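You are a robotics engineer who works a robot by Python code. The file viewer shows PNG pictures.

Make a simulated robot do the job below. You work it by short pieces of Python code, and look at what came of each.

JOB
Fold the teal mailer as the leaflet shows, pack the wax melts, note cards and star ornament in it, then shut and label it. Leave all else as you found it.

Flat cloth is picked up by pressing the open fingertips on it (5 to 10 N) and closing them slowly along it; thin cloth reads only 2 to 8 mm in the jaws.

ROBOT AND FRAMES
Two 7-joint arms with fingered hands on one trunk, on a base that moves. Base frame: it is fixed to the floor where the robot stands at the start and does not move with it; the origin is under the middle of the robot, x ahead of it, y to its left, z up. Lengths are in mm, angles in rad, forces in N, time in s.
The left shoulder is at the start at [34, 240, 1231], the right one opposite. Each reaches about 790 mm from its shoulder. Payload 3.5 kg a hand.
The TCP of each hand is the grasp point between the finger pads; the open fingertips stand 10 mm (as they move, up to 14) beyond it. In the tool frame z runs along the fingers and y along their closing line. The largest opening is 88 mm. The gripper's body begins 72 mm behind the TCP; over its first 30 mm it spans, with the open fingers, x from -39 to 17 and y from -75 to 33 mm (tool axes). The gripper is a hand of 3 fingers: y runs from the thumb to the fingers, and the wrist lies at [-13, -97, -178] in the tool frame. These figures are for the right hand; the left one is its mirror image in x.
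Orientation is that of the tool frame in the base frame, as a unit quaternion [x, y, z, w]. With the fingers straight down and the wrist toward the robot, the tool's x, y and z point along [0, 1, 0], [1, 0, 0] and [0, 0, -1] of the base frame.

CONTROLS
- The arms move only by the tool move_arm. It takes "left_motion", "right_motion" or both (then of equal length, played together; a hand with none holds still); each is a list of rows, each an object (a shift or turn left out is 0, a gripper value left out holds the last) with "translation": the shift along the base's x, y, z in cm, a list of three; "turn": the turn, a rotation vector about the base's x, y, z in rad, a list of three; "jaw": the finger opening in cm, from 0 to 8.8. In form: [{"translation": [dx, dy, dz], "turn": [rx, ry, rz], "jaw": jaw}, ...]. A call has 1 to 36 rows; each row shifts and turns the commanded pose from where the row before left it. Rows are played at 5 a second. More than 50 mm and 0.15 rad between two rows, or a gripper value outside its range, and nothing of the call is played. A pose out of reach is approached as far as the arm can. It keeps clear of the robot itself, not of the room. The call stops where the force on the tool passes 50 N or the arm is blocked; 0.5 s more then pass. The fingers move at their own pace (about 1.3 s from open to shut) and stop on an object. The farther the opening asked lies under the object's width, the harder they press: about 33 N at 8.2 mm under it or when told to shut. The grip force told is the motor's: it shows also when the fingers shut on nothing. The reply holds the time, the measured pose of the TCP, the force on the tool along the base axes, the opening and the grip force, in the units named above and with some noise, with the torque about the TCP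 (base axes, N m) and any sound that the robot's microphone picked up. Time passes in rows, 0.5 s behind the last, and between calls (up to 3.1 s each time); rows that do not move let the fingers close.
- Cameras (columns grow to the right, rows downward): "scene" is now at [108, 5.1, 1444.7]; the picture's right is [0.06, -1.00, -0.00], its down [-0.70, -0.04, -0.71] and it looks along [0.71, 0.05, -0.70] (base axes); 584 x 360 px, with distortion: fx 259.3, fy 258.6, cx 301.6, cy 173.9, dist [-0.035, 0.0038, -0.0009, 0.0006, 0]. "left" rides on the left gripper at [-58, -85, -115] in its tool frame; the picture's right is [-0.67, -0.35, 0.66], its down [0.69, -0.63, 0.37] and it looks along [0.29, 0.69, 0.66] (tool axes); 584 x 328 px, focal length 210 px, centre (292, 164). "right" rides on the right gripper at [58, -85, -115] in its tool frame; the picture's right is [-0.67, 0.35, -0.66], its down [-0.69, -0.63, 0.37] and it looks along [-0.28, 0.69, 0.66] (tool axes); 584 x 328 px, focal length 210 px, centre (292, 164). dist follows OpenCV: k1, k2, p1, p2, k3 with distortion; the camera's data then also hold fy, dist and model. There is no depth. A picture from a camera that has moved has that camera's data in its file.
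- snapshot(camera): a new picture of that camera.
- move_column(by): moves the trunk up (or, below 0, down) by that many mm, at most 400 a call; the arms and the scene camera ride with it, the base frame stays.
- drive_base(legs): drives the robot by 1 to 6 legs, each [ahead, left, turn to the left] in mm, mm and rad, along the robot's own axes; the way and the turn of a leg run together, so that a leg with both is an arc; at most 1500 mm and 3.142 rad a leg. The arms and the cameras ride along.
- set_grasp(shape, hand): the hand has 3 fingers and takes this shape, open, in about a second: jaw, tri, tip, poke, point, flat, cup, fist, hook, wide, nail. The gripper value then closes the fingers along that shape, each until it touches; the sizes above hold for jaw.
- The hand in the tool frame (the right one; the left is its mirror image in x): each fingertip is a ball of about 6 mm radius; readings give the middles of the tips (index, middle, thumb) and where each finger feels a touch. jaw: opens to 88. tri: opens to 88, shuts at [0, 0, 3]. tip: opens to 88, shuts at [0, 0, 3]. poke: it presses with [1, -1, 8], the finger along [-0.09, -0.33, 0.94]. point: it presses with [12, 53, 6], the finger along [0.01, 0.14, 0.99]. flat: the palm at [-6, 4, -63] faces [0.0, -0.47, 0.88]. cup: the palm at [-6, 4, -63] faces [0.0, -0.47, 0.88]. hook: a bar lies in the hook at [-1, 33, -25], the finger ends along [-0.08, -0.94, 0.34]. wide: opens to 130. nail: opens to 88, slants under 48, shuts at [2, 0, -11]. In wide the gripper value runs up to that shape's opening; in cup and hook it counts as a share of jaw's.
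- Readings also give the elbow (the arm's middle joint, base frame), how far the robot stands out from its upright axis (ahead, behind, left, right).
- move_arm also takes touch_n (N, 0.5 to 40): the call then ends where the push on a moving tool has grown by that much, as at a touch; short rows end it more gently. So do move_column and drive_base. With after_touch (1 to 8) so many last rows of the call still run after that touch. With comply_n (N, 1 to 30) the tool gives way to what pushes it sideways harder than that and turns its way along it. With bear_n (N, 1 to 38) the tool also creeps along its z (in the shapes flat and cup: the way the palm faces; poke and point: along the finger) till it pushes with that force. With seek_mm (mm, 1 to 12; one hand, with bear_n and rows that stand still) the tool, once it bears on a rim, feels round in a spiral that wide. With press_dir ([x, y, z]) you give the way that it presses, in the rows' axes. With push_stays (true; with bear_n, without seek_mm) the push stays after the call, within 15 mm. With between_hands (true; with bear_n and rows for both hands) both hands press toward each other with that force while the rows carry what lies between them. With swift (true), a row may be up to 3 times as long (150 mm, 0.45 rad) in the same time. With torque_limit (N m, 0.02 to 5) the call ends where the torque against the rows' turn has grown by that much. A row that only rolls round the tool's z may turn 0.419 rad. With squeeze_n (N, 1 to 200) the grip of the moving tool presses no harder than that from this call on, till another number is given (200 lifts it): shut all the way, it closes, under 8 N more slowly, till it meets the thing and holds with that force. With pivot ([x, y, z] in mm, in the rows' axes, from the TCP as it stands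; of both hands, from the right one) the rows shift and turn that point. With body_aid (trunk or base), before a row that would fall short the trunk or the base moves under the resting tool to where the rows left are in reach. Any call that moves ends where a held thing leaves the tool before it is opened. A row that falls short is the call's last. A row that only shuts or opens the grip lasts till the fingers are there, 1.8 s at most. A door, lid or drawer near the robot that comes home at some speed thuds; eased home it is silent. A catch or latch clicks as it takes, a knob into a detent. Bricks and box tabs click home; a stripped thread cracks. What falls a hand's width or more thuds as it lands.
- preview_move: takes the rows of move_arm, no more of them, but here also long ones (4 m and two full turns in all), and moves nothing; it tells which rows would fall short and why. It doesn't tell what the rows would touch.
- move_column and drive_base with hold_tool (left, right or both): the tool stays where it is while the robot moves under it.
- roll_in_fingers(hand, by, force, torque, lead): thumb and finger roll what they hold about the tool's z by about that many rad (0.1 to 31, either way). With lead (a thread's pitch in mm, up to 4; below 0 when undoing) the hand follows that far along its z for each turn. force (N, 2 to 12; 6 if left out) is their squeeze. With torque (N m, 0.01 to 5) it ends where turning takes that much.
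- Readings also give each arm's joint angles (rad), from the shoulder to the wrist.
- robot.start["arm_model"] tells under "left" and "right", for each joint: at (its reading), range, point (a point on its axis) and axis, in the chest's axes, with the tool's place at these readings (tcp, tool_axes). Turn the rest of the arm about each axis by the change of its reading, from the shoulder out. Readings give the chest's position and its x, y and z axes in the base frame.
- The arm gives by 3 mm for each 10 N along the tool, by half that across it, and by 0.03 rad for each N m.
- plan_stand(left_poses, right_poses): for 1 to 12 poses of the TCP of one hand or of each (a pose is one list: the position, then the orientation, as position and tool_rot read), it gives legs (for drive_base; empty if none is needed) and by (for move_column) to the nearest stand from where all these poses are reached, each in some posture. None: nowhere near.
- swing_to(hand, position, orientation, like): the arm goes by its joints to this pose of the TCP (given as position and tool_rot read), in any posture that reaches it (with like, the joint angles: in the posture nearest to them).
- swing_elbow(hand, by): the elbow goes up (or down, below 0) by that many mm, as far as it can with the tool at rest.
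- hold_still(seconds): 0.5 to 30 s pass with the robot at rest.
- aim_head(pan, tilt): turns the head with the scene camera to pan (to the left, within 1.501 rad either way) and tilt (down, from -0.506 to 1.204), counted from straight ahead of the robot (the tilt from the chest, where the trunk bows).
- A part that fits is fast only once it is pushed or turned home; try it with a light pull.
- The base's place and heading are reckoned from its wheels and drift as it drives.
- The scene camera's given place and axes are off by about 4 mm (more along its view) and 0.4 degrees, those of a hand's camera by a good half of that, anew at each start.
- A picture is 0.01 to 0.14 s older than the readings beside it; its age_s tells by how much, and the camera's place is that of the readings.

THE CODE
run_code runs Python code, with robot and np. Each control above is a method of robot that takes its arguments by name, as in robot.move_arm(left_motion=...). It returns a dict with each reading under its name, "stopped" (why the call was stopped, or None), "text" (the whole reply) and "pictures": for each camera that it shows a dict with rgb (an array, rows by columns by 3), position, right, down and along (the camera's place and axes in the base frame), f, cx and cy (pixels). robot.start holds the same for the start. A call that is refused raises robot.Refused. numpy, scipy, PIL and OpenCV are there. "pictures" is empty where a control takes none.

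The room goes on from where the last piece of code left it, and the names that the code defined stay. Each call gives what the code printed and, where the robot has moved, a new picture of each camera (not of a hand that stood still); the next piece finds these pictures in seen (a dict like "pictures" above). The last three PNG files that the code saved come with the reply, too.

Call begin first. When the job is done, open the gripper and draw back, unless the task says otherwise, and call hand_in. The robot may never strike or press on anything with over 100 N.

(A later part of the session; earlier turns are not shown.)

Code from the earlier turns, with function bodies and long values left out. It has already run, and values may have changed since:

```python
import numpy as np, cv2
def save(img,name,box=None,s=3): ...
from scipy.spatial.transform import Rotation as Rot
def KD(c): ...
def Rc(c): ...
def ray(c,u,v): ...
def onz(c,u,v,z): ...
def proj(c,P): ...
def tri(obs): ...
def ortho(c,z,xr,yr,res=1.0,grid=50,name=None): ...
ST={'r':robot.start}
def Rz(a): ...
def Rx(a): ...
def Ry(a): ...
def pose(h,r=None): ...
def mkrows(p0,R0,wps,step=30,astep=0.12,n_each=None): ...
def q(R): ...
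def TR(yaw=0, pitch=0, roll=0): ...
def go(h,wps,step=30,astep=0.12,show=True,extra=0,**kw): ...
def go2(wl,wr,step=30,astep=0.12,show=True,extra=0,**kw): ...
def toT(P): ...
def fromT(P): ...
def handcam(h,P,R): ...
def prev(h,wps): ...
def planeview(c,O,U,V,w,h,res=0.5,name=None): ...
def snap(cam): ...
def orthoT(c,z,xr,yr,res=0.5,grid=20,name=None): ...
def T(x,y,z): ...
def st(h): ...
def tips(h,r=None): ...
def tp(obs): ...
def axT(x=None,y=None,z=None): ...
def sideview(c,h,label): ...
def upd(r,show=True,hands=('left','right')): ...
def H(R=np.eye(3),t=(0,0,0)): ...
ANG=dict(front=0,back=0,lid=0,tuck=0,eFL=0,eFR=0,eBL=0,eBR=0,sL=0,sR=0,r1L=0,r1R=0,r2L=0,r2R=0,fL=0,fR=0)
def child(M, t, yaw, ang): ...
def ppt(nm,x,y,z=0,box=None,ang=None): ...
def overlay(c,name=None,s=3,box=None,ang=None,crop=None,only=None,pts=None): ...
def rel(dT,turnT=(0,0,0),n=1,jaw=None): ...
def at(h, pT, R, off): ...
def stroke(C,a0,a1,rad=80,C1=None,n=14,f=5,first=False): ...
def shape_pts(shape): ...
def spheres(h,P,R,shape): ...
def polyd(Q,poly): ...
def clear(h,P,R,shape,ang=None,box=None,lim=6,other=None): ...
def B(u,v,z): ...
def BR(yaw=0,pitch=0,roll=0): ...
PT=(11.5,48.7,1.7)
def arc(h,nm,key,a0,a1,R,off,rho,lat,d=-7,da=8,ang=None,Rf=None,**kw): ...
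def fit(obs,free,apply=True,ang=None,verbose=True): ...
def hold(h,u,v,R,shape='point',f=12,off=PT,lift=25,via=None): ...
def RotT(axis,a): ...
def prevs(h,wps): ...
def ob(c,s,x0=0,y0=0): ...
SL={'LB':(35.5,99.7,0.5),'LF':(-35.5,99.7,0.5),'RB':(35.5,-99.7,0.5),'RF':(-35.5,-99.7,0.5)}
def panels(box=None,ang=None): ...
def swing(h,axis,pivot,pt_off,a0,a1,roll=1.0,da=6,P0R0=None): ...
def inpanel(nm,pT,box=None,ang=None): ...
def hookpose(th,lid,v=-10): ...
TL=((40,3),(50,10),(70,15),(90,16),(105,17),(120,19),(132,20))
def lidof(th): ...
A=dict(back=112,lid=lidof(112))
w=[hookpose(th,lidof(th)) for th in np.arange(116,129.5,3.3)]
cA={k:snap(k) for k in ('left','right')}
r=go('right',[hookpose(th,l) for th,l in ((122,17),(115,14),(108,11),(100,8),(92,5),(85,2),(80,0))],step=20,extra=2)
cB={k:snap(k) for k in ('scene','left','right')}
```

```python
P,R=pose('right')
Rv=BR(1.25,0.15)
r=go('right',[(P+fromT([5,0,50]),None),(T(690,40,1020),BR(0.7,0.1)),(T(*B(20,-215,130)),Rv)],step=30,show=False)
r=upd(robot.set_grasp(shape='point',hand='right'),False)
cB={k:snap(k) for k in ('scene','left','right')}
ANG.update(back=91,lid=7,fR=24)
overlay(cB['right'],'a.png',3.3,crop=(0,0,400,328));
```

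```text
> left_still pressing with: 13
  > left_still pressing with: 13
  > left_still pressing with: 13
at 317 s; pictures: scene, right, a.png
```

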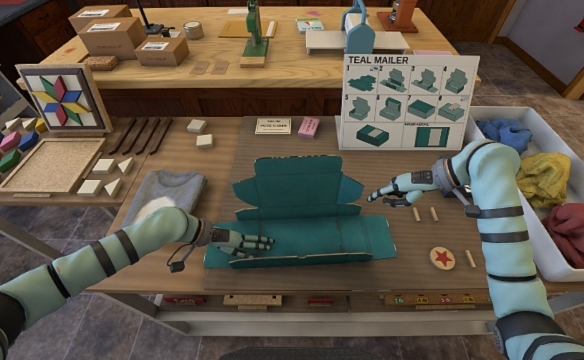

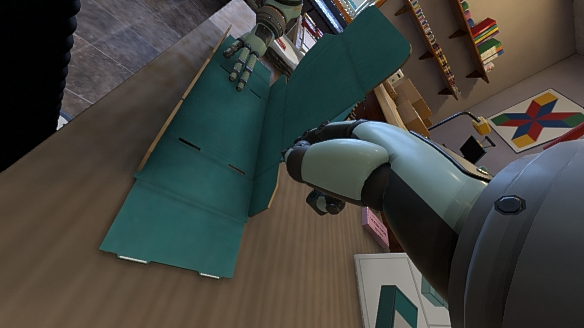

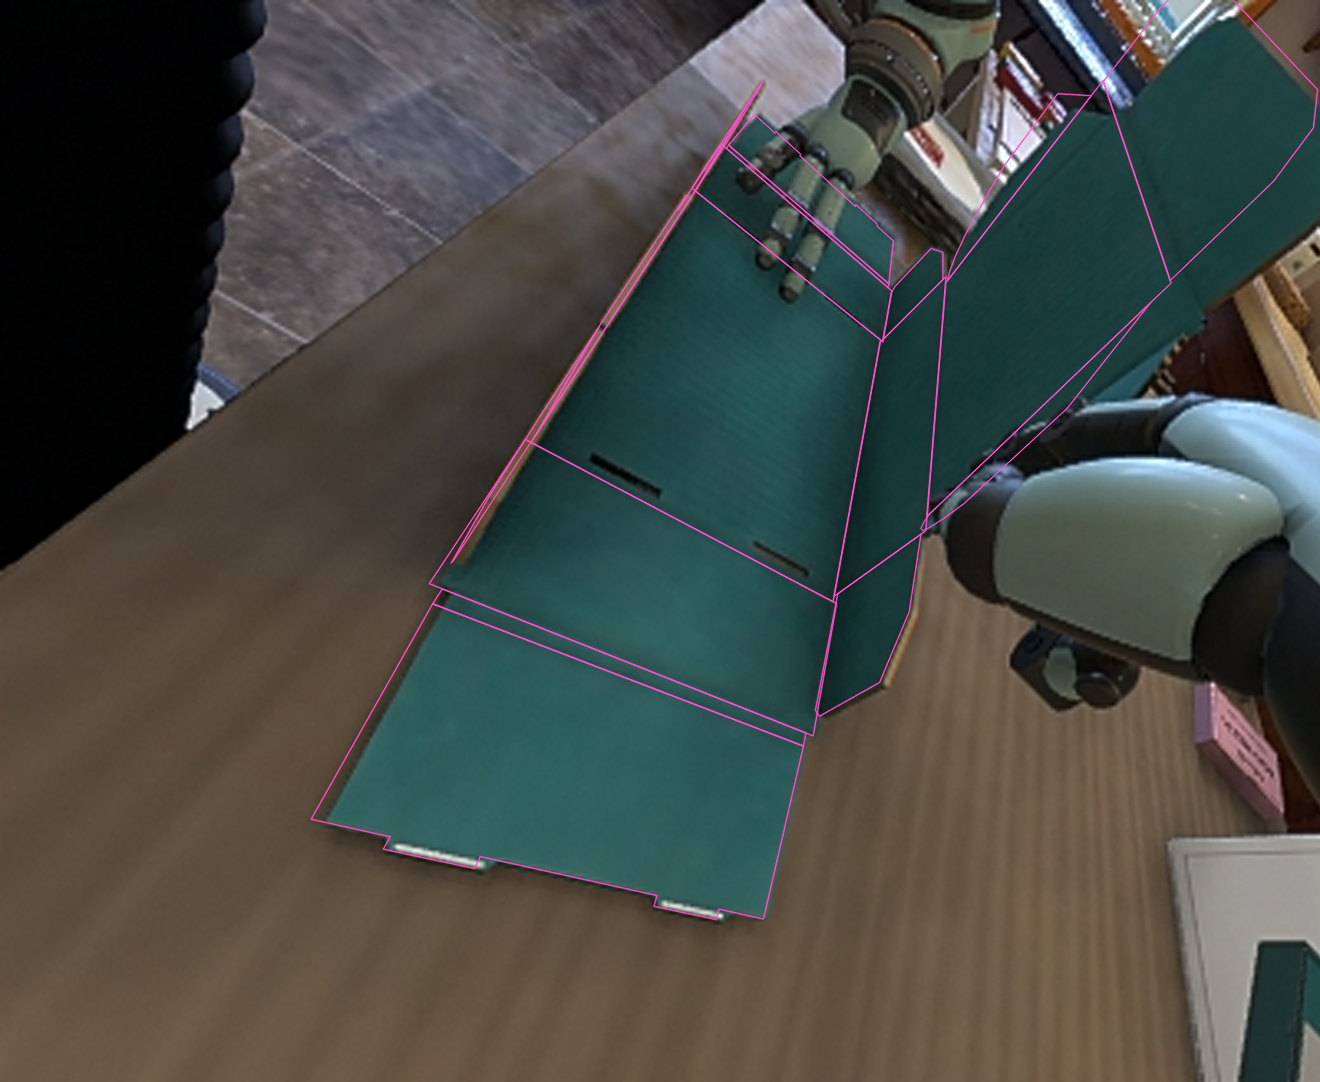

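```python
o2=ob(cB['right'],3.3)
fit([o2('base',SL['RF'],626,476),o2('base',SL['RB'],781,558),o2('r2R',(61.5,-62.5,1),329,822),o2('r2R',(61.5,62.5,1),765,918),o2('eFR',(63,-45.5),456,564),o2('front',(63.5,103.5),603,325),o2('eBR',(63,45.5),886,686),o2('eBR',(38,59),914,612),o2('lid',(131,-95.5),1203,322),o2('lid',(131,95.5),1111,113),o2('fL',(55,-104),1062,112),o2('eBL',(63,-45.5),933,247)],['x','y','yaw','front','back','lid'])
def earpose(h,nm,th,R,e=50,d=24):
    s={'eFL':-1,'eFR':1,'eBL':1,'eBR':-1}[nm]
    p=ppt(nm,e,-s*d,-7.2,ang={nm:th}); return at(h,p,R,PT),R
def worst(lst,skip):
    l=[c for c in lst if (c[0],c[1]) not in skip]
    return min(l,key=lambda c:c[2]) if l else None
import itertools
for th in (0,45,90,135):
    res=[]
    for yaw,pit,rol in itertools.product((0.9,1.2,1.5),(0.1,0.3),(-0.3,0,0.3)):
        P,R=earpose('right','eBR',th,BR(yaw,pit,rol))
        wv=worst(clear('right',P,R,'point',{'eBR':th},lim=30),[('eBR','idx3'),('eBR','idx2'),('table','idx3'),('sR','idx3'),('base','idx3')])
        res.append((wv[2] if wv else 30,yaw,pit,rol,wv))
    res.sort(key=lambda x:-x[0]); print(th,res[:5])
```

```text
{'x': 616.6, 'y': 231.0, 'yaw': 0.07, 'front': 86.7, 'back': 90.1, 'lid': 1.1} res [ 0.4  0.5  1.8  2.2 21.7  0.9  0.6  0.6  1.5  4.8  3.4  0.7]
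0 [(10.8, 1.5, 0.3, 0.3, ('eBR', 'th3', 10.8)), (7.9, 1.5, 0.1, 0.3, ('eBR', 'th3', 7.9)), (7.7, 1.2, 0.3, 0.3, ('eBR', 'th3', 7.7)), (5.9, 1.5, 0.3, 0, ('eBR', 'idx1', 5.9)), (5.0, 0.9, 0.3, -0.3, ('eBR', 'idx1', 5.0))]
45 [(22.0, 1.5, 0.3, 0.3, ('eBR', 'idx1', 22.0)), (18.3, 1.5, 0.1, 0.3, ('eBR', 'idx1', 18.3)), (17.6, 1.2, 0.3, 0.3, ('eBR', 'th3', 17.6)), (16.0, 1.5, 0.3, 0, ('eBR', 'idx1', 16.0)), (15.0, 1.2, 0.1, 0.3, ('eBR', 'th3', 15.0))]
90 [(22.8, 0.9, 0.3, 0.3, ('eBR', 'idx1', 22.8)), (22.6, 1.2, 0.3, 0.3, ('eBR', 'idx1', 22.6)), (20.2, 1.5, 0.3, 0.3, ('fR', 'palm', 20.2)), (19.8, 1.2, 0.3, 0, ('eBR', 'idx1', 19.8)), (19.7, 1.5, 0.3, -0.3, ('eBR', 'idx1', 19.7))]
135 [(21.2, 1.2, 0.3, -0.3, ('eBR', 'idx1', 21.2)), (20.1, 0.9, 0.3, -0.3, ('eFR', 'th1', 20.1)), (19.7, 0.9, 0.3, 0, ('eBR', 'idx1', 19.7)), (15.9, 1.2, 0.1, -0.3, ('eBR', 'idx1', 15.9)), (15.4, 0.9, 0.1, -0.3, ('eBR', 'idx1', 15.4))]
at 317 s; pictures: none, as the robot has not moved
```

```python
def earR(th): return BR(np.interp(th,[0,135],[1.4,1.15]),0.3,np.interp(th,[0,60,135],[0.22,0.2,-0.1]))
w=[earpose('right','eBR',th,earR(th)) for th in np.arange(-20,137,12)]
P0,R0=w[0]
app=[(P0+fromT([0,-50,70]),R0),(P0+fromT([0,-15,0]),R0)]
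for (P,R),th in zip(app+w,[0,0]+list(np.arange(-20,137,12))):
    wv=worst(clear('right',P,R,'point',{'eBR':max(th,0)},lim=12,other=('left',*pose('left'),'flat')),[('eBR','idx3'),('eBR','idx2')])
    if wv: print(th,wv)
print(prevs('right',app+w))
r=go('right',app+w[:1],step=25,show=False)
r=go('right',w[1:],extra=2)
cA={k:snap(k) for k in ('right',)}
wb=[earpose('right','eBR',th,earR(th)) for th in (120,105,90,75)]
r=go('right',wb+[(wb[-1][0]+fromT([-5,-40,10]),None),(wb[-1][0]+fromT([-5,-90,70]),None)])
cB={k:snap(k) for k in ('scene','left','right')}
overlay(cA['right'],'a.png',3,ang=dict(eBR=135),crop=(0,0,400,328));overlay(cB['right'],'b.png',3,ang=dict(eBR=90),crop=(0,0,400,328));
```

```text
-8 ('eBR', 'th3', 10.5)
4 ('eBR', 'th3', 9.5)
16 ('eBR', 'th3', 11.7)
right hand would fall short: row 2, 3 (row 2: the arm is stretched; short by 20.0 mm and 0.0 rad; another posture of the arm reaches the last pose; with body_aid the robot looks for a place from which the rows are in reach)
  > left_still pressing with: 13
  > right hand out of reach, approached as far as the arm can: row 8 (row 8: the arm is stretched; short by 15.0 mm and 0.0 rad)
  > left_still pressing with: 13
  > right hand out of reach, approached as far as the arm can: row 8 (row 8: the arm is stretched; short by 15.0 mm and 0.0 rad)
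  > left_still pressing with: 13
t=322.6
 right: T=[642.4 113.1 761.7] F=[-0.4 -0.8  0.8] gap=81.0 gf=0.1 elbow=[303. -48. 874.]
  > left_mean force: [0.02, -0.31, 12.25]
  > left_still pressing with: 13
  > left_touch: [-, [9.5, 88.8, -12.2], -]
  > right_mean force: [-0.75, -0.84, 0.38]
  > right_touch: [[8.9, 58.0, 4.1], -, -]
  > left_still pressing with: 13
t=324.9
 right: T=[640.9 -29.1 829.7] F=[ 0.8 -0.2 -0.5] gap=81.0 gf=0.0 elbow=[ 357. -178.  946.]
  > left_still pressing with: 13
  > left_touch: [-, [9.0, 88.0, -13.7], -]
at 325 s; pictures: scene, right, a.png, b.png
```

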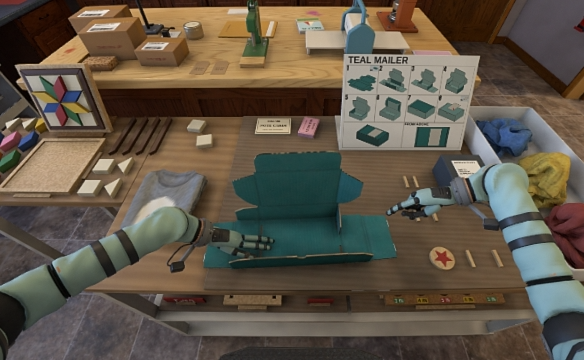

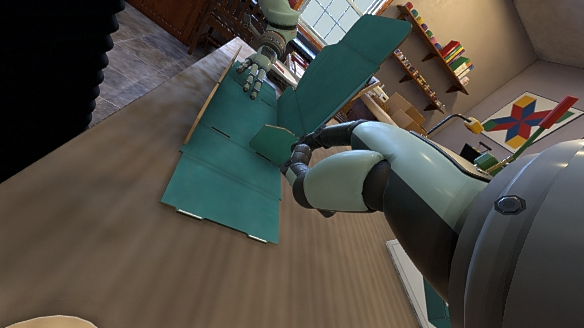

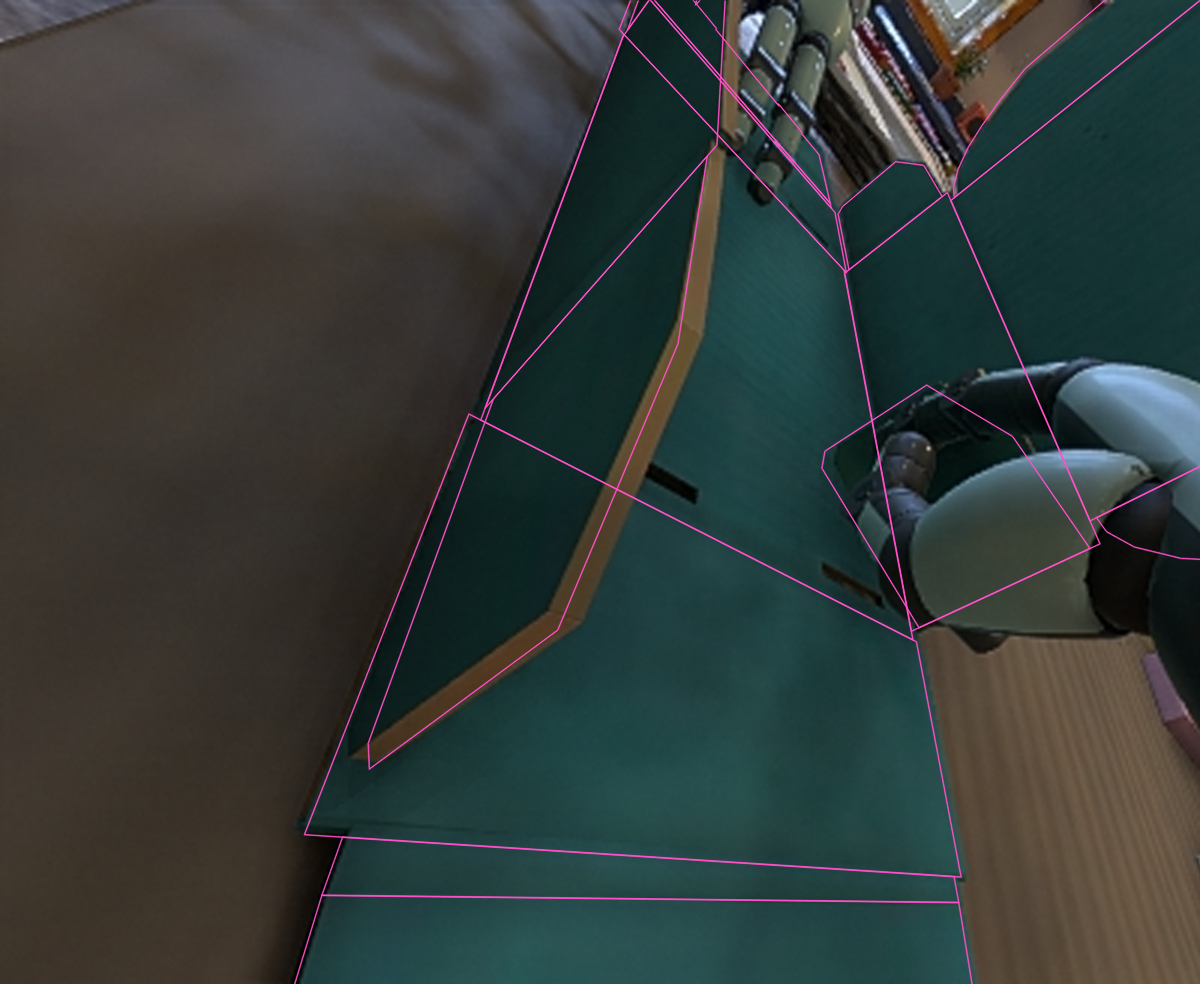

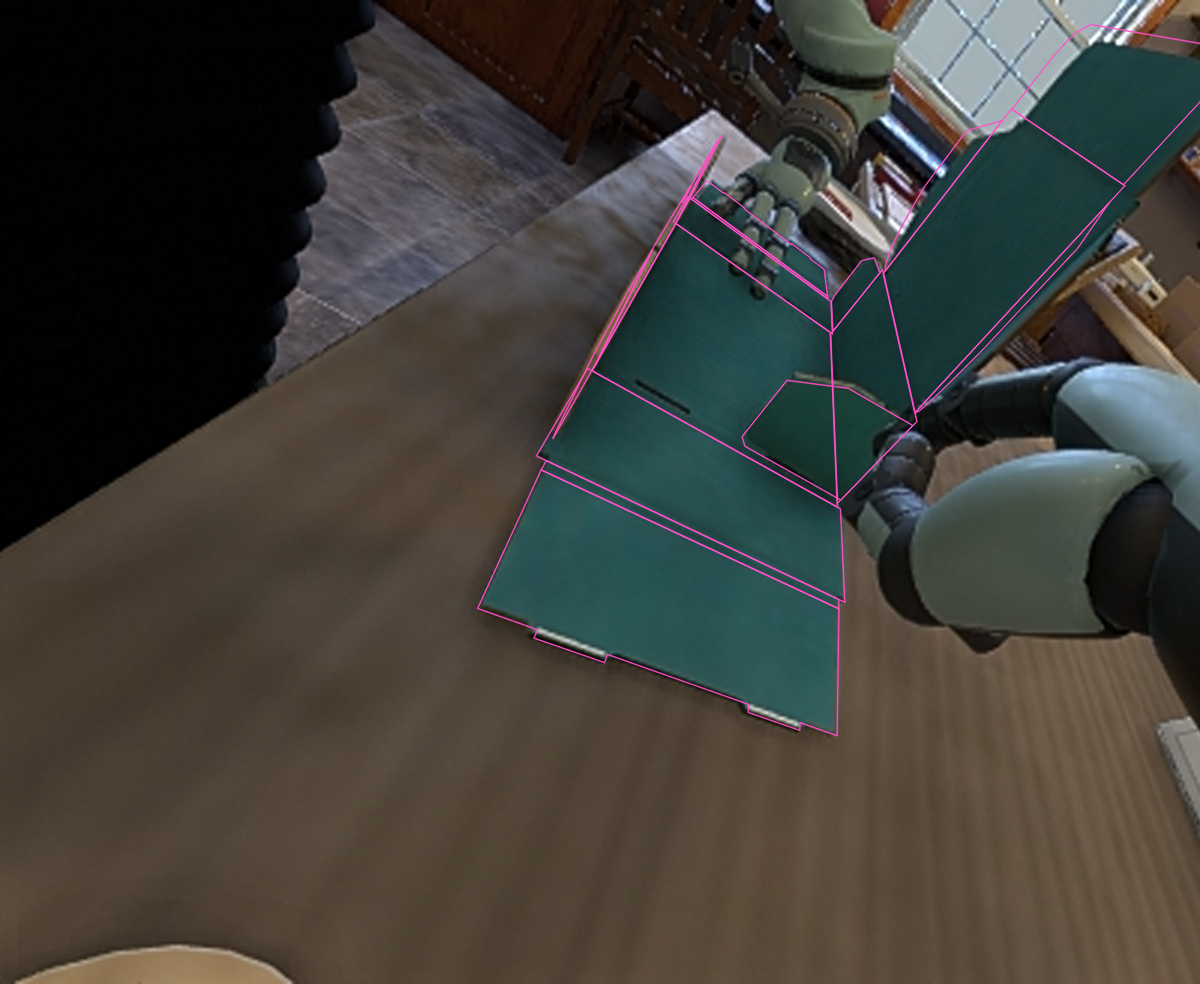

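```python
ANG.update(eBR=96,back=88.5,lid=1)
def safe(h,wps):
    for i in range(0,1):
        t=prevs(h,wps)
        if 'every row is in reach' not in t: raise RuntimeError(t)
def earR(th): return BR(np.interp(th,[0,135],[0.6,1.35]),0.3,np.interp(th,[0,135],[0.0,0.0]))
ths=list(np.arange(-22,134,11))
w=[earpose('right','eFR',th,earR(th)) for th in ths]
P0,R0=w[0]
app=[(P0+fromT([-10,-50,70]),R0),(P0+fromT([-5,-15,5]),R0)]
bad=False
for (P,R),th in zip(app+w,[0,0]+ths):
    wv=worst(clear('right',P,R,'point',{'eFR':max(th,0)},lim=12,other=('left',*pose('left'),'flat')),[('eFR','idx3'),('eFR','idx2')])
    if wv: print(th,wv); bad|=wv[2]<3
safe('right',app+w); assert not bad
r=go('right',app+w[:1],step=25,show=False)
r=go('right',w[1:],extra=2)
cA={k:snap(k) for k in ('right',)}
wb=[earpose('right','eFR',th,earR(th)) for th in (120,105,90,75)]
r=go('right',wb+[(wb[-1][0]+fromT([0,-40,10]),None),(wb[-1][0]+fromT([40,-60,110]),BR(1.2,0.0))])
cB={k:snap(k) for k in ('scene','left','right')}
overlay(cB['right'],'b.png',3.3,ang=dict(eFR=95),crop=(0,0,400,328));
```

```text
> left_still pressing with: 13
  > left_still pressing with: 13
  > left_still pressing with: 13
t=330.7
 right: T=[599.2 105.4 763.8] F=[ 0.6 -1.4  0.7] gap=0.1 gf=0.1 elbow=[ 312. -124.  900.]
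  > left_mean force: [-0.37, 0.19, 12.96]
  > left_still pressing with: 13
  > left_touch: [-, [8.8, 87.6, -13.3], -]
  > right_mean force: [0.88, -1.22, -0.11]
  > right_touch: [[15.8, 57.6, 3.6], -, -]
  > left_still pressing with: 13
t=333.2
 right: T=[631.4  -0.2 874.2] F=[ 0.1  0.7 -0.7] gap=80.6 gf=0.1 elbow=[ 362. -215.  984.]
  > left_still pressing with: 13
  > left_touch: [-, [9.0, 89.4, -13.6], -]
at 333 s; pictures: scene, right, b.png
```

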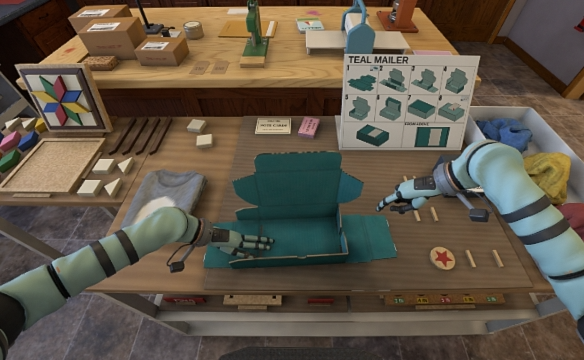

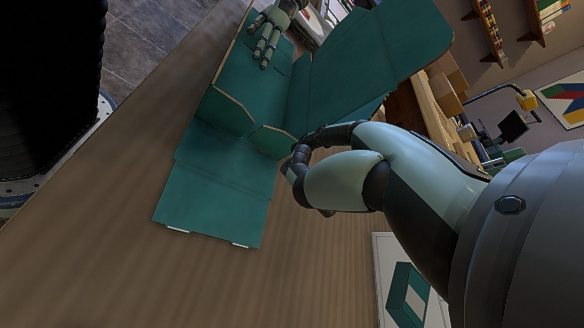

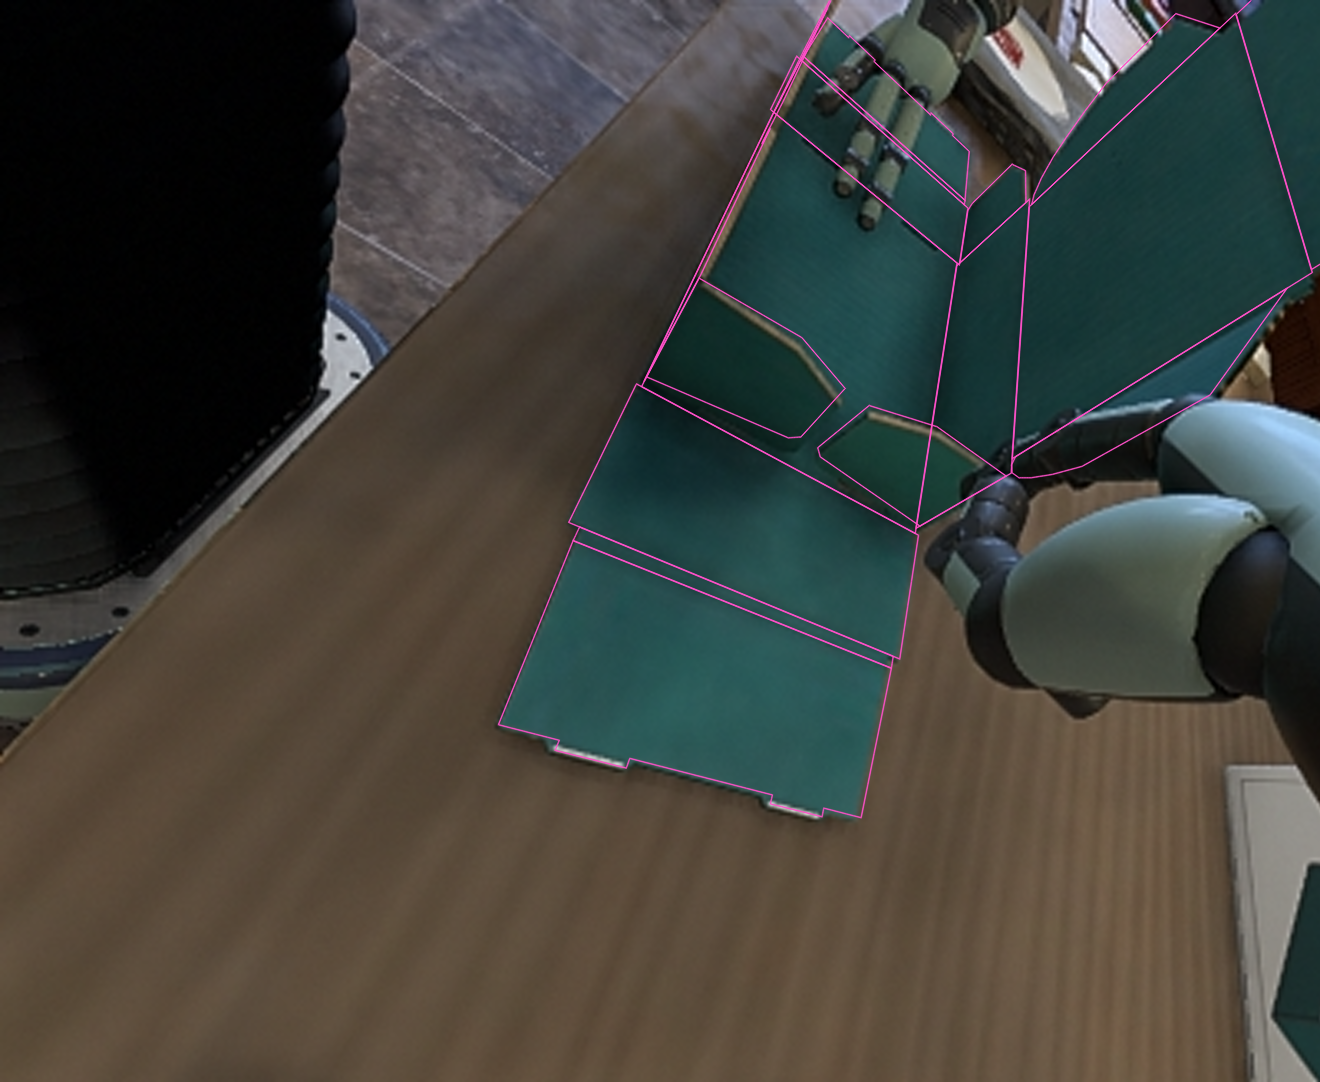

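```python
ANG.update(eFR=91,eBR=94)
RHr=BR(1.45,-0.1,-0.12); PHr=at('right',B(-15,-10,8),RHr,PT)
print(clear('right',PHr,RHr,'point',lim=15)); print(prevs('right',[(PHr+[0,0,110],RHr),(PHr,RHr)]))
def earL(nm,th):
    if nm=='eBL': return BR(np.interp(th,[0,135],[-1.3,-1.15]),0.3,np.interp(th,[0,60,135],[-0.15,-0.2,0.1]))
    return BR(np.interp(th,[0,135],[-0.6,-1.35]),0.3,0)
for nm in ('eBL','eFL'):
    ths=list(np.arange(-18,137,11))
    w=[earpose('left',nm,th,earL(nm,th)) for th in ths]
    for (P,R),th in zip(w,ths):
        wv=worst(clear('left',P,R,'point',{nm:max(th,0),**({'eBL':95} if nm=='eFL' else {})},lim=12,other=('right',PHr,RHr,'point')),[(nm,'idx3'),(nm,'idx2')])
        if wv and wv[2]<20: print(nm,th,wv)
    print(prevs('left',[(w[0][0]+fromT([0,50,70]),w[0][1])]+w))
```

```text
[('base', 'idx2', 13.2), ('base', 'idx3', -0.0), ('table', 'idx3', 2.0)]
every row is in reach
eBL -18 ('eBL', 'th3', 10.2)
eBL -7 ('eBL', 'th3', 7.1)
eBL 4 ('eBL', 'idx1', 6.9)
eBL 15 ('eBL', 'idx1', 9.5)
every row is in reach
every row is in reach
at 333 s; pictures: scene
```

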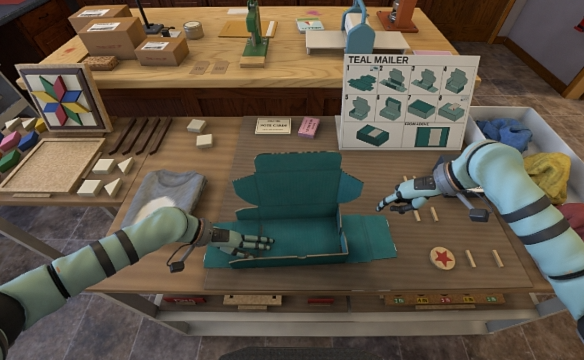

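```python
def pathmin(h,wps,shape,ang=None,skip=(),lim=15,other=None,start=None):
    P0,R0=start or pose(h); best={}
    for i,wp in enumerate(wps):
        P1=wp[0]; R1=wp[1] if wp[1] is not None else R0
        rv=Rot.from_matrix(R1@R0.T).as_rotvec(); n=max(1,int(np.linalg.norm(P1-P0)/8),int(np.linalg.norm(rv)/0.06))
        for t in np.linspace(0,1,n+1)[1:]:
            for c in clear(h,P0+(P1-P0)*t,Rot.from_rotvec(rv*t).as_matrix()@R0,shape,ang,lim=lim,other=other):
                if (c[0],c[1]) in skip or c[0] in skip: continue
                if c[0] not in best or c[2]<best[c[0]][1]: best[c[0]]=(c[1],c[2],i)
        P0,R0=P1,R1
    return best
via=[(at('right',B(-35,-150,120),RHr,PT),RHr),(at('right',B(-25,-10,110),RHr,PT),RHr),(at('right',B(-15,-10,40),RHr,PT),RHr)]
m=pathmin('right',via,'point',other=('left',*pose('left'),'flat')); print(m); assert all(v[1]>3 for v in m.values())
hold('right',-15,-10,RHr,f=11,lift=0,via=via)
P,R=pose('left')
wl=[(P+fromT([0,0,15]),R),(P+fromT([0,110,40]),R),(T(*B(10,260,130)),BR(-1.2,0.1))]
print(pathmin('left',wl,'flat',skip=('base','table')))
r=go('left',wl)
r=upd(robot.set_grasp(shape='point',hand='left'),False)
cB={k:snap(k) for k in ('scene','left','right')}
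overlay(cB['left'],'b.png',3.3,crop=(184,0,584,328));
```

```text
{}
  > left_still pressing with: 13
  > left_still pressing with: 13
t=339.5
 right: T=[611.  172.  761.1] F=[-0.1 -3.4 10.5] gap=80.6 gf=0.1 elbow=[380. -98. 919.]
  > left_mean force: [0.07, -0.19, 13.37]
  > left_still pressing with: 13
  > left_touch: [-, [9.0, 88.1, -13.1], -]
  > right_mean force: [-0.61, -2.69, 8.2]
  > right_still pressing with: 11
  > right_touch: [[14.8, 57.4, 4.3], -, -]
{}
  > right_still pressing with: 11
t=341.7
 left: T=[606.7 493.1 871.2] F=[-0.2 -0.1  0.4] gap=80.8 gf=0.1 elbow=[ 336.  745. 1108.]
  > right_still pressing with: 11
  > right_touch: [[14.8, 57.4, 4.1], -, -]
  > right_still pressing with: 11
at 343 s; pictures: scene, right, left, b.png
```

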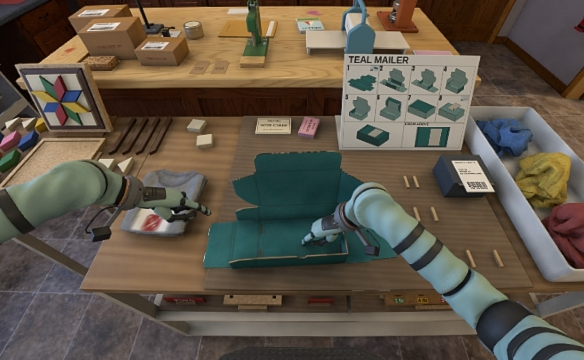

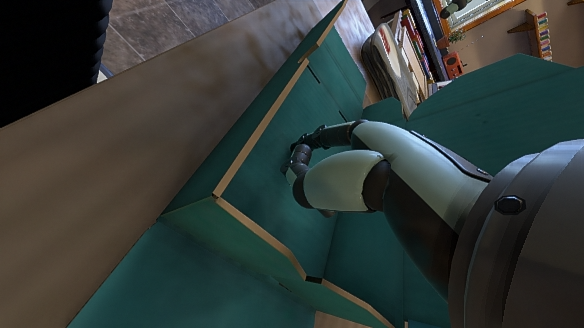

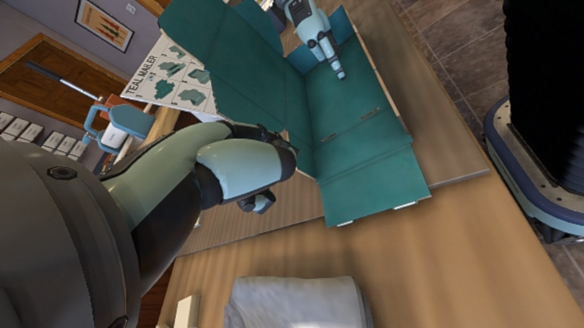

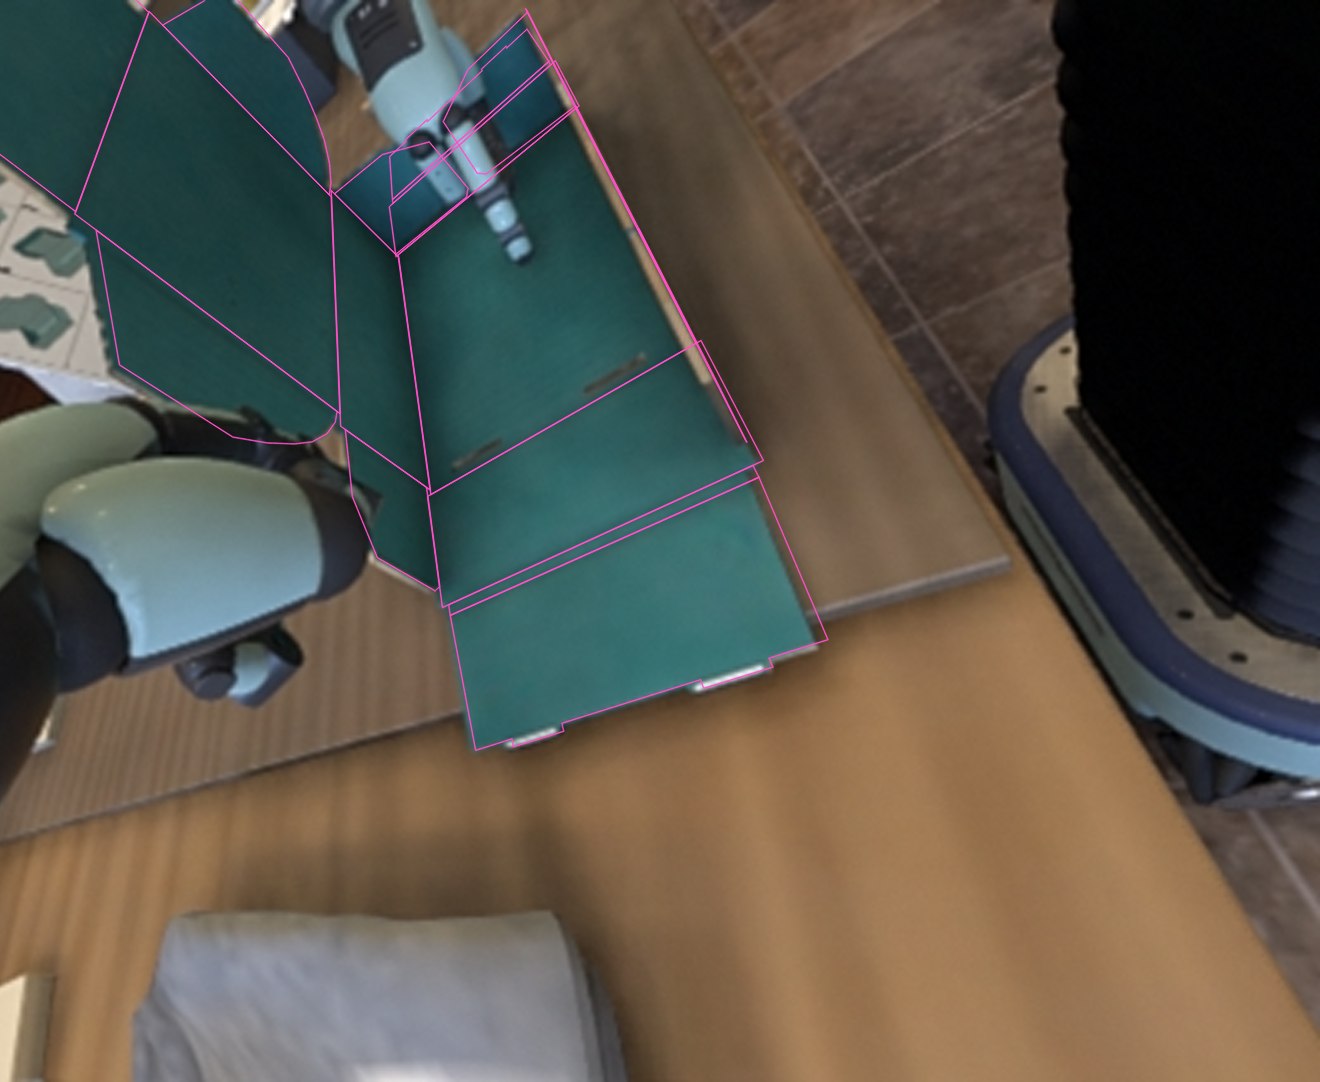

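```python
def foldear(nm,top):
    ths=list(np.linspace(-20,top,15))
    w=[earpose('left',nm,th,earL(nm,th)) for th in ths]
    P0,R0=w[0]
    app=[(P0+fromT([-5,50,70]),R0),(P0+fromT([-3,15,4]),R0)]
    m=pathmin('left',app+w[:1],'point',other=('right',*pose('right'),'point')); print(m); assert all(v[1]>2 for v in m.values())
    safe('left',app+w)
    go('left',app+w[:1],step=25,show=False)
    go('left',w[1:],extra=2)
    wb=[earpose('left',nm,th,earL(nm,th)) for th in (120,105,90,75)]
    go('left',wb+[(wb[-1][0]+fromT([0,40,10]),None),(wb[-1][0]+fromT([0,80,80]),None)],show=False)
    ANG[nm]=94
foldear('eBL',136); foldear('eFL',134)
r=go('left',[(T(*B(0,225,125)),BR(-1.25,0.0))])
cB={k:snap(k) for k in ('scene','left','right')}
overlay(cB['left'],'b.png',3.3,crop=(184,0,584,328));overlay(cB['right'],'a.png',3,crop=(100,0,450,328));
```

```text
{'eBL': ('th3', 11.1, 2)}
  > right_still pressing with: 11
  > right_still pressing with: 11
  > right_still pressing with: 11
t=348.8
 left: T=[625.3 352.6 762.5] F=[-2.2  1.5  1.4] gap=0.0 gf=0.0 elbow=[356. 675. 979.]
  > left_mean force: [-0.49, 1.46, 0.31]
  > left_touch: [[-9.6, 58.0, 4.0], -, -]
  > right_mean force: [-0.75, -1.82, 10.34]
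  > right_still pressing with: 11
  > right_touch: [[15.0, 57.1, 4.1], -, -]
  > right_still pressing with: 11
  > right_still pressing with: 11
{}
  > right_still pressing with: 11
  > right_still pressing with: 11
  > right_still pressing with: 11
t=357.3
 left: T=[582.1 351.1 764.3] F=[ 0.3  0.8 -1. ] gap=0.0 gf=0.0 elbow=[ 471.  661. 1126.]
  > left_mean force: [0.69, 0.78, 0.23]
  > left_touch: [[-15.2, 56.4, 4.9], -, -]
  > right_mean force: [-0.01, -1.16, 11.37]
  > right_still pressing with: 11
  > right_touch: [[15.4, 56.7, 4.1], -, -]
  > right_still pressing with: 11
  > right_still pressing with: 11
  > right_still pressing with: 11
t=361.8
 left: T=[598.5 456.4 873. ] F=[-0.3 -0.4  0.1] gap=80.7 gf=0.1 elbow=[ 455.  655. 1292.]
  > right_still pressing with: 11
  > right_touch: [[15.3, 57.1, 4.0], -, -]
at 362 s; pictures: scene, left, b.png, a.png
```

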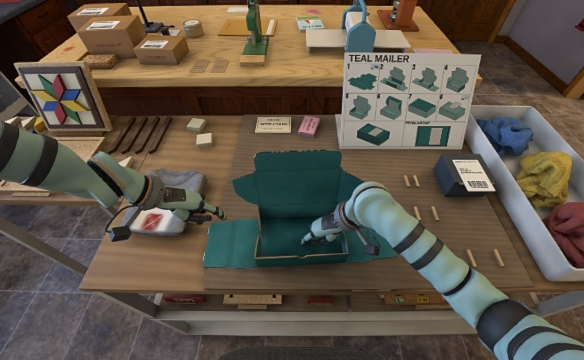

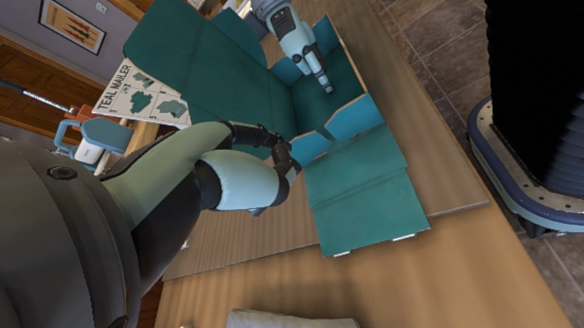

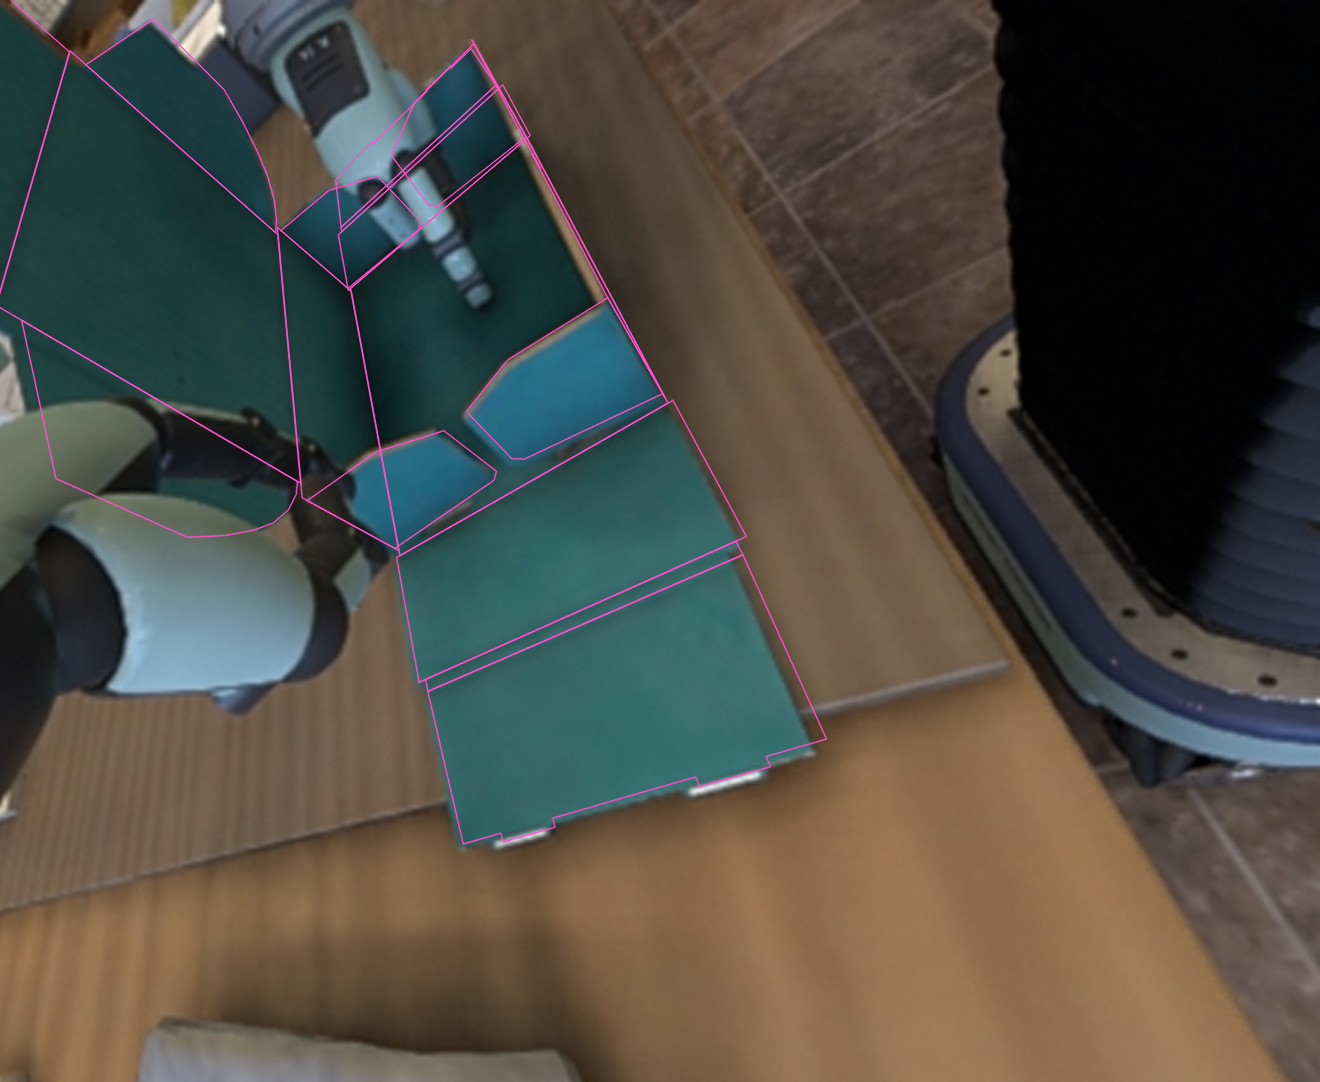

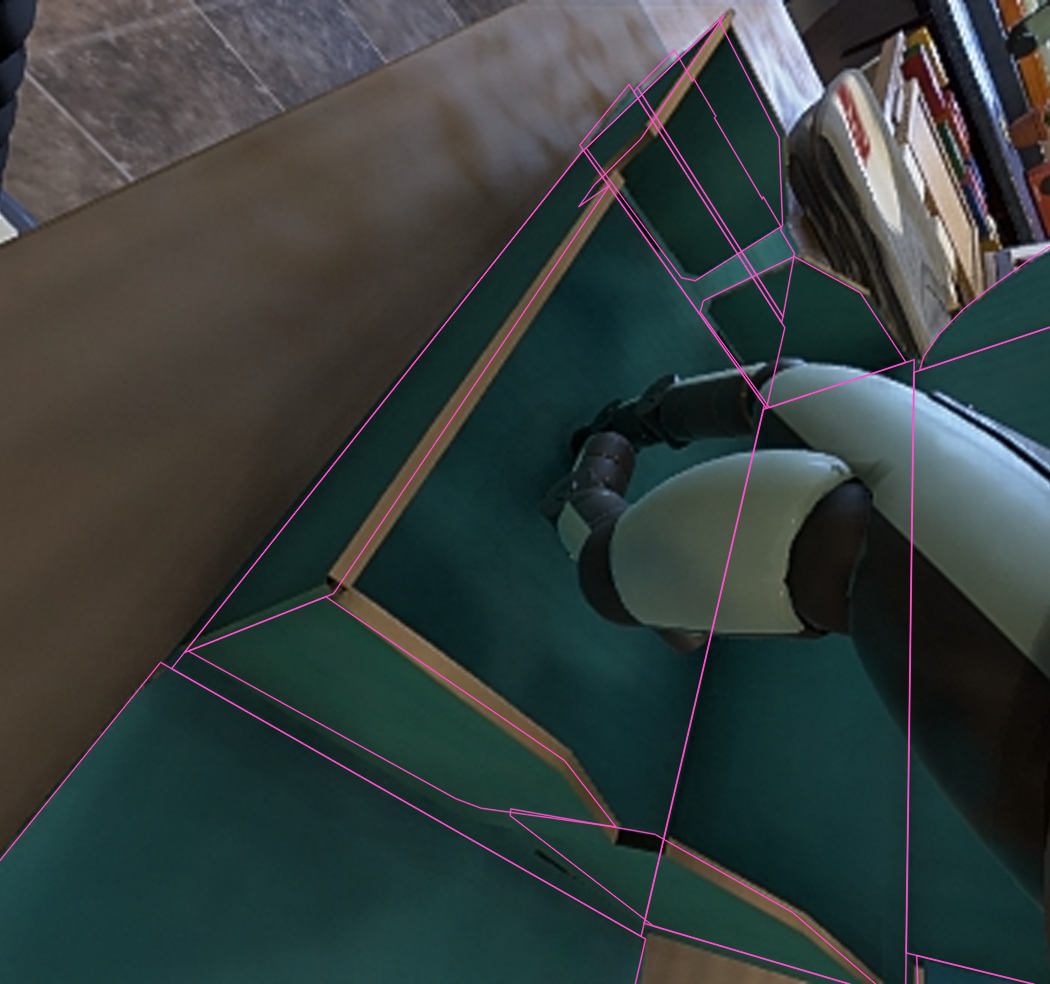

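```python
ANG.update(eFL=92,eBL=94,eFR=92,eBR=94,front=87,back=88.5,lid=1,fL=1.5,fR=24)
def lean(h,P,R,shape='point'):
    for d in np.arange(0,30,0.5):
        A=dict(back=88.5-d,lid=1-0.3*d)
        l=[c for c in clear(h,P,R,shape,A,lim=0.5) if c[0] in('lid','fL','fR','tuck','back')]
        if not l: return d,(last if d else None)
        last=l
for u,v,yaw,pit,rol in [(-15,-10,1.45,-0.1,-0.12),(0,-10,1.45,-0.1,0),(10,-10,1.45,-0.1,0),(0,-10,1.3,-0.2,0.1),(10,-10,1.3,-0.2,0.1),(20,-10,1.2,-0.2,0.1),(20,-10,1.2,-0.2,0.2)]:
    R=BR(yaw,pit,rol);P=at('right',B(u,v,8),R,PT)
    print((u,v,yaw,pit,rol),lean('right',P,R),[c for c in clear('right',P,R,'point',lim=10) if c[0] not in('lid','fL','fR','tuck','base','table')])
```

```text
(-15, -10, 1.45, -0.1, -0.12) (np.float64(0.0), None) []
(0, -10, 1.45, -0.1, 0) (np.float64(0.5), [('fR', 'wrist', -0.0)]) []
(10, -10, 1.45, -0.1, 0) (np.float64(3.5), [('fR', 'wrist', 0.2)]) []
(0, -10, 1.3, -0.2, 0.1) (np.float64(0.0), None) []
(10, -10, 1.3, -0.2, 0.1) (np.float64(2.0), [('fR', 'wrist', -0.4)]) []
(20, -10, 1.2, -0.2, 0.1) (np.float64(2.0), [('fR', 'wrist', -0.7)]) []
(20, -10, 1.2, -0.2, 0.2) (np.float64(7.0), [('fR', 'wrist', -0.8)]) [('back', 'palm', 9.8)]
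at 362 s; pictures: none, as the robot has not moved
```

```python
def rollhold(h,R1,f,n=6):
    P0,R0=pose(h); tip=np.array(ST['r'][h+'_fingertips'][0]); Q=P0+R0@tip
    rv=Rot.from_matrix(R1@R0.T).as_rotvec(); w=[]
    for k in range(1,n+1):
        R=Rot.from_rotvec(rv*k/n).as_matrix()@R0; w.append((Q-R@tip,R))
    rows=mkrows(P0,R0,w)+[{}]*4
    return upd(robot.move_arm(**{h+'_motion':rows},bear_n=f,press_dir=[0,0,-1],push_stays=True),True,(h,))
hold('right',20,-12,BR(1.2,-0.2,0.0),f=13,lift=12)
cA={k:snap(k) for k in ('left',)}
rollhold('right',BR(1.2,-0.2,0.2),13)
cB={k:snap(k) for k in ('scene','left','right')}
overlay(cA['left'],'a.png',3.3,crop=(100,0,450,280));overlay(cB['left'],'b.png',3.3,crop=(100,0,450,280),ang=dict(back=83,lid=-1));
```

```text
t=365.9
 right: T=[633.8 173.2 766.7] F=[-1.6 -3.3 12.5] gap=80.5 gf=0.1 elbow=[416. -81. 929.]
  > left_mean force: [-0.03, -0.08, -0.17]
  > right_mean force: [-1.16, -2.35, 11.88]
  > right_still pressing with: 13
  > right_touch: [[10.5, 56.6, 3.2], -, -]
t=368.1
 right: T=[633.8 172.1 765.3] F=[ 0.3 -4.4 12.3] gap=0.0 gf=0.1 elbow=[430. -72. 940.]
  > left_mean force: [0.1, 0.03, -0.12]
  > right_mean force: [-0.46, -3.42, 12.67]
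  > right_still pressing with: 13
  > right_touch: [[8.8, 57.4, 5.1], -, -]
at 368 s; pictures: scene, right, a.png, b.png
```

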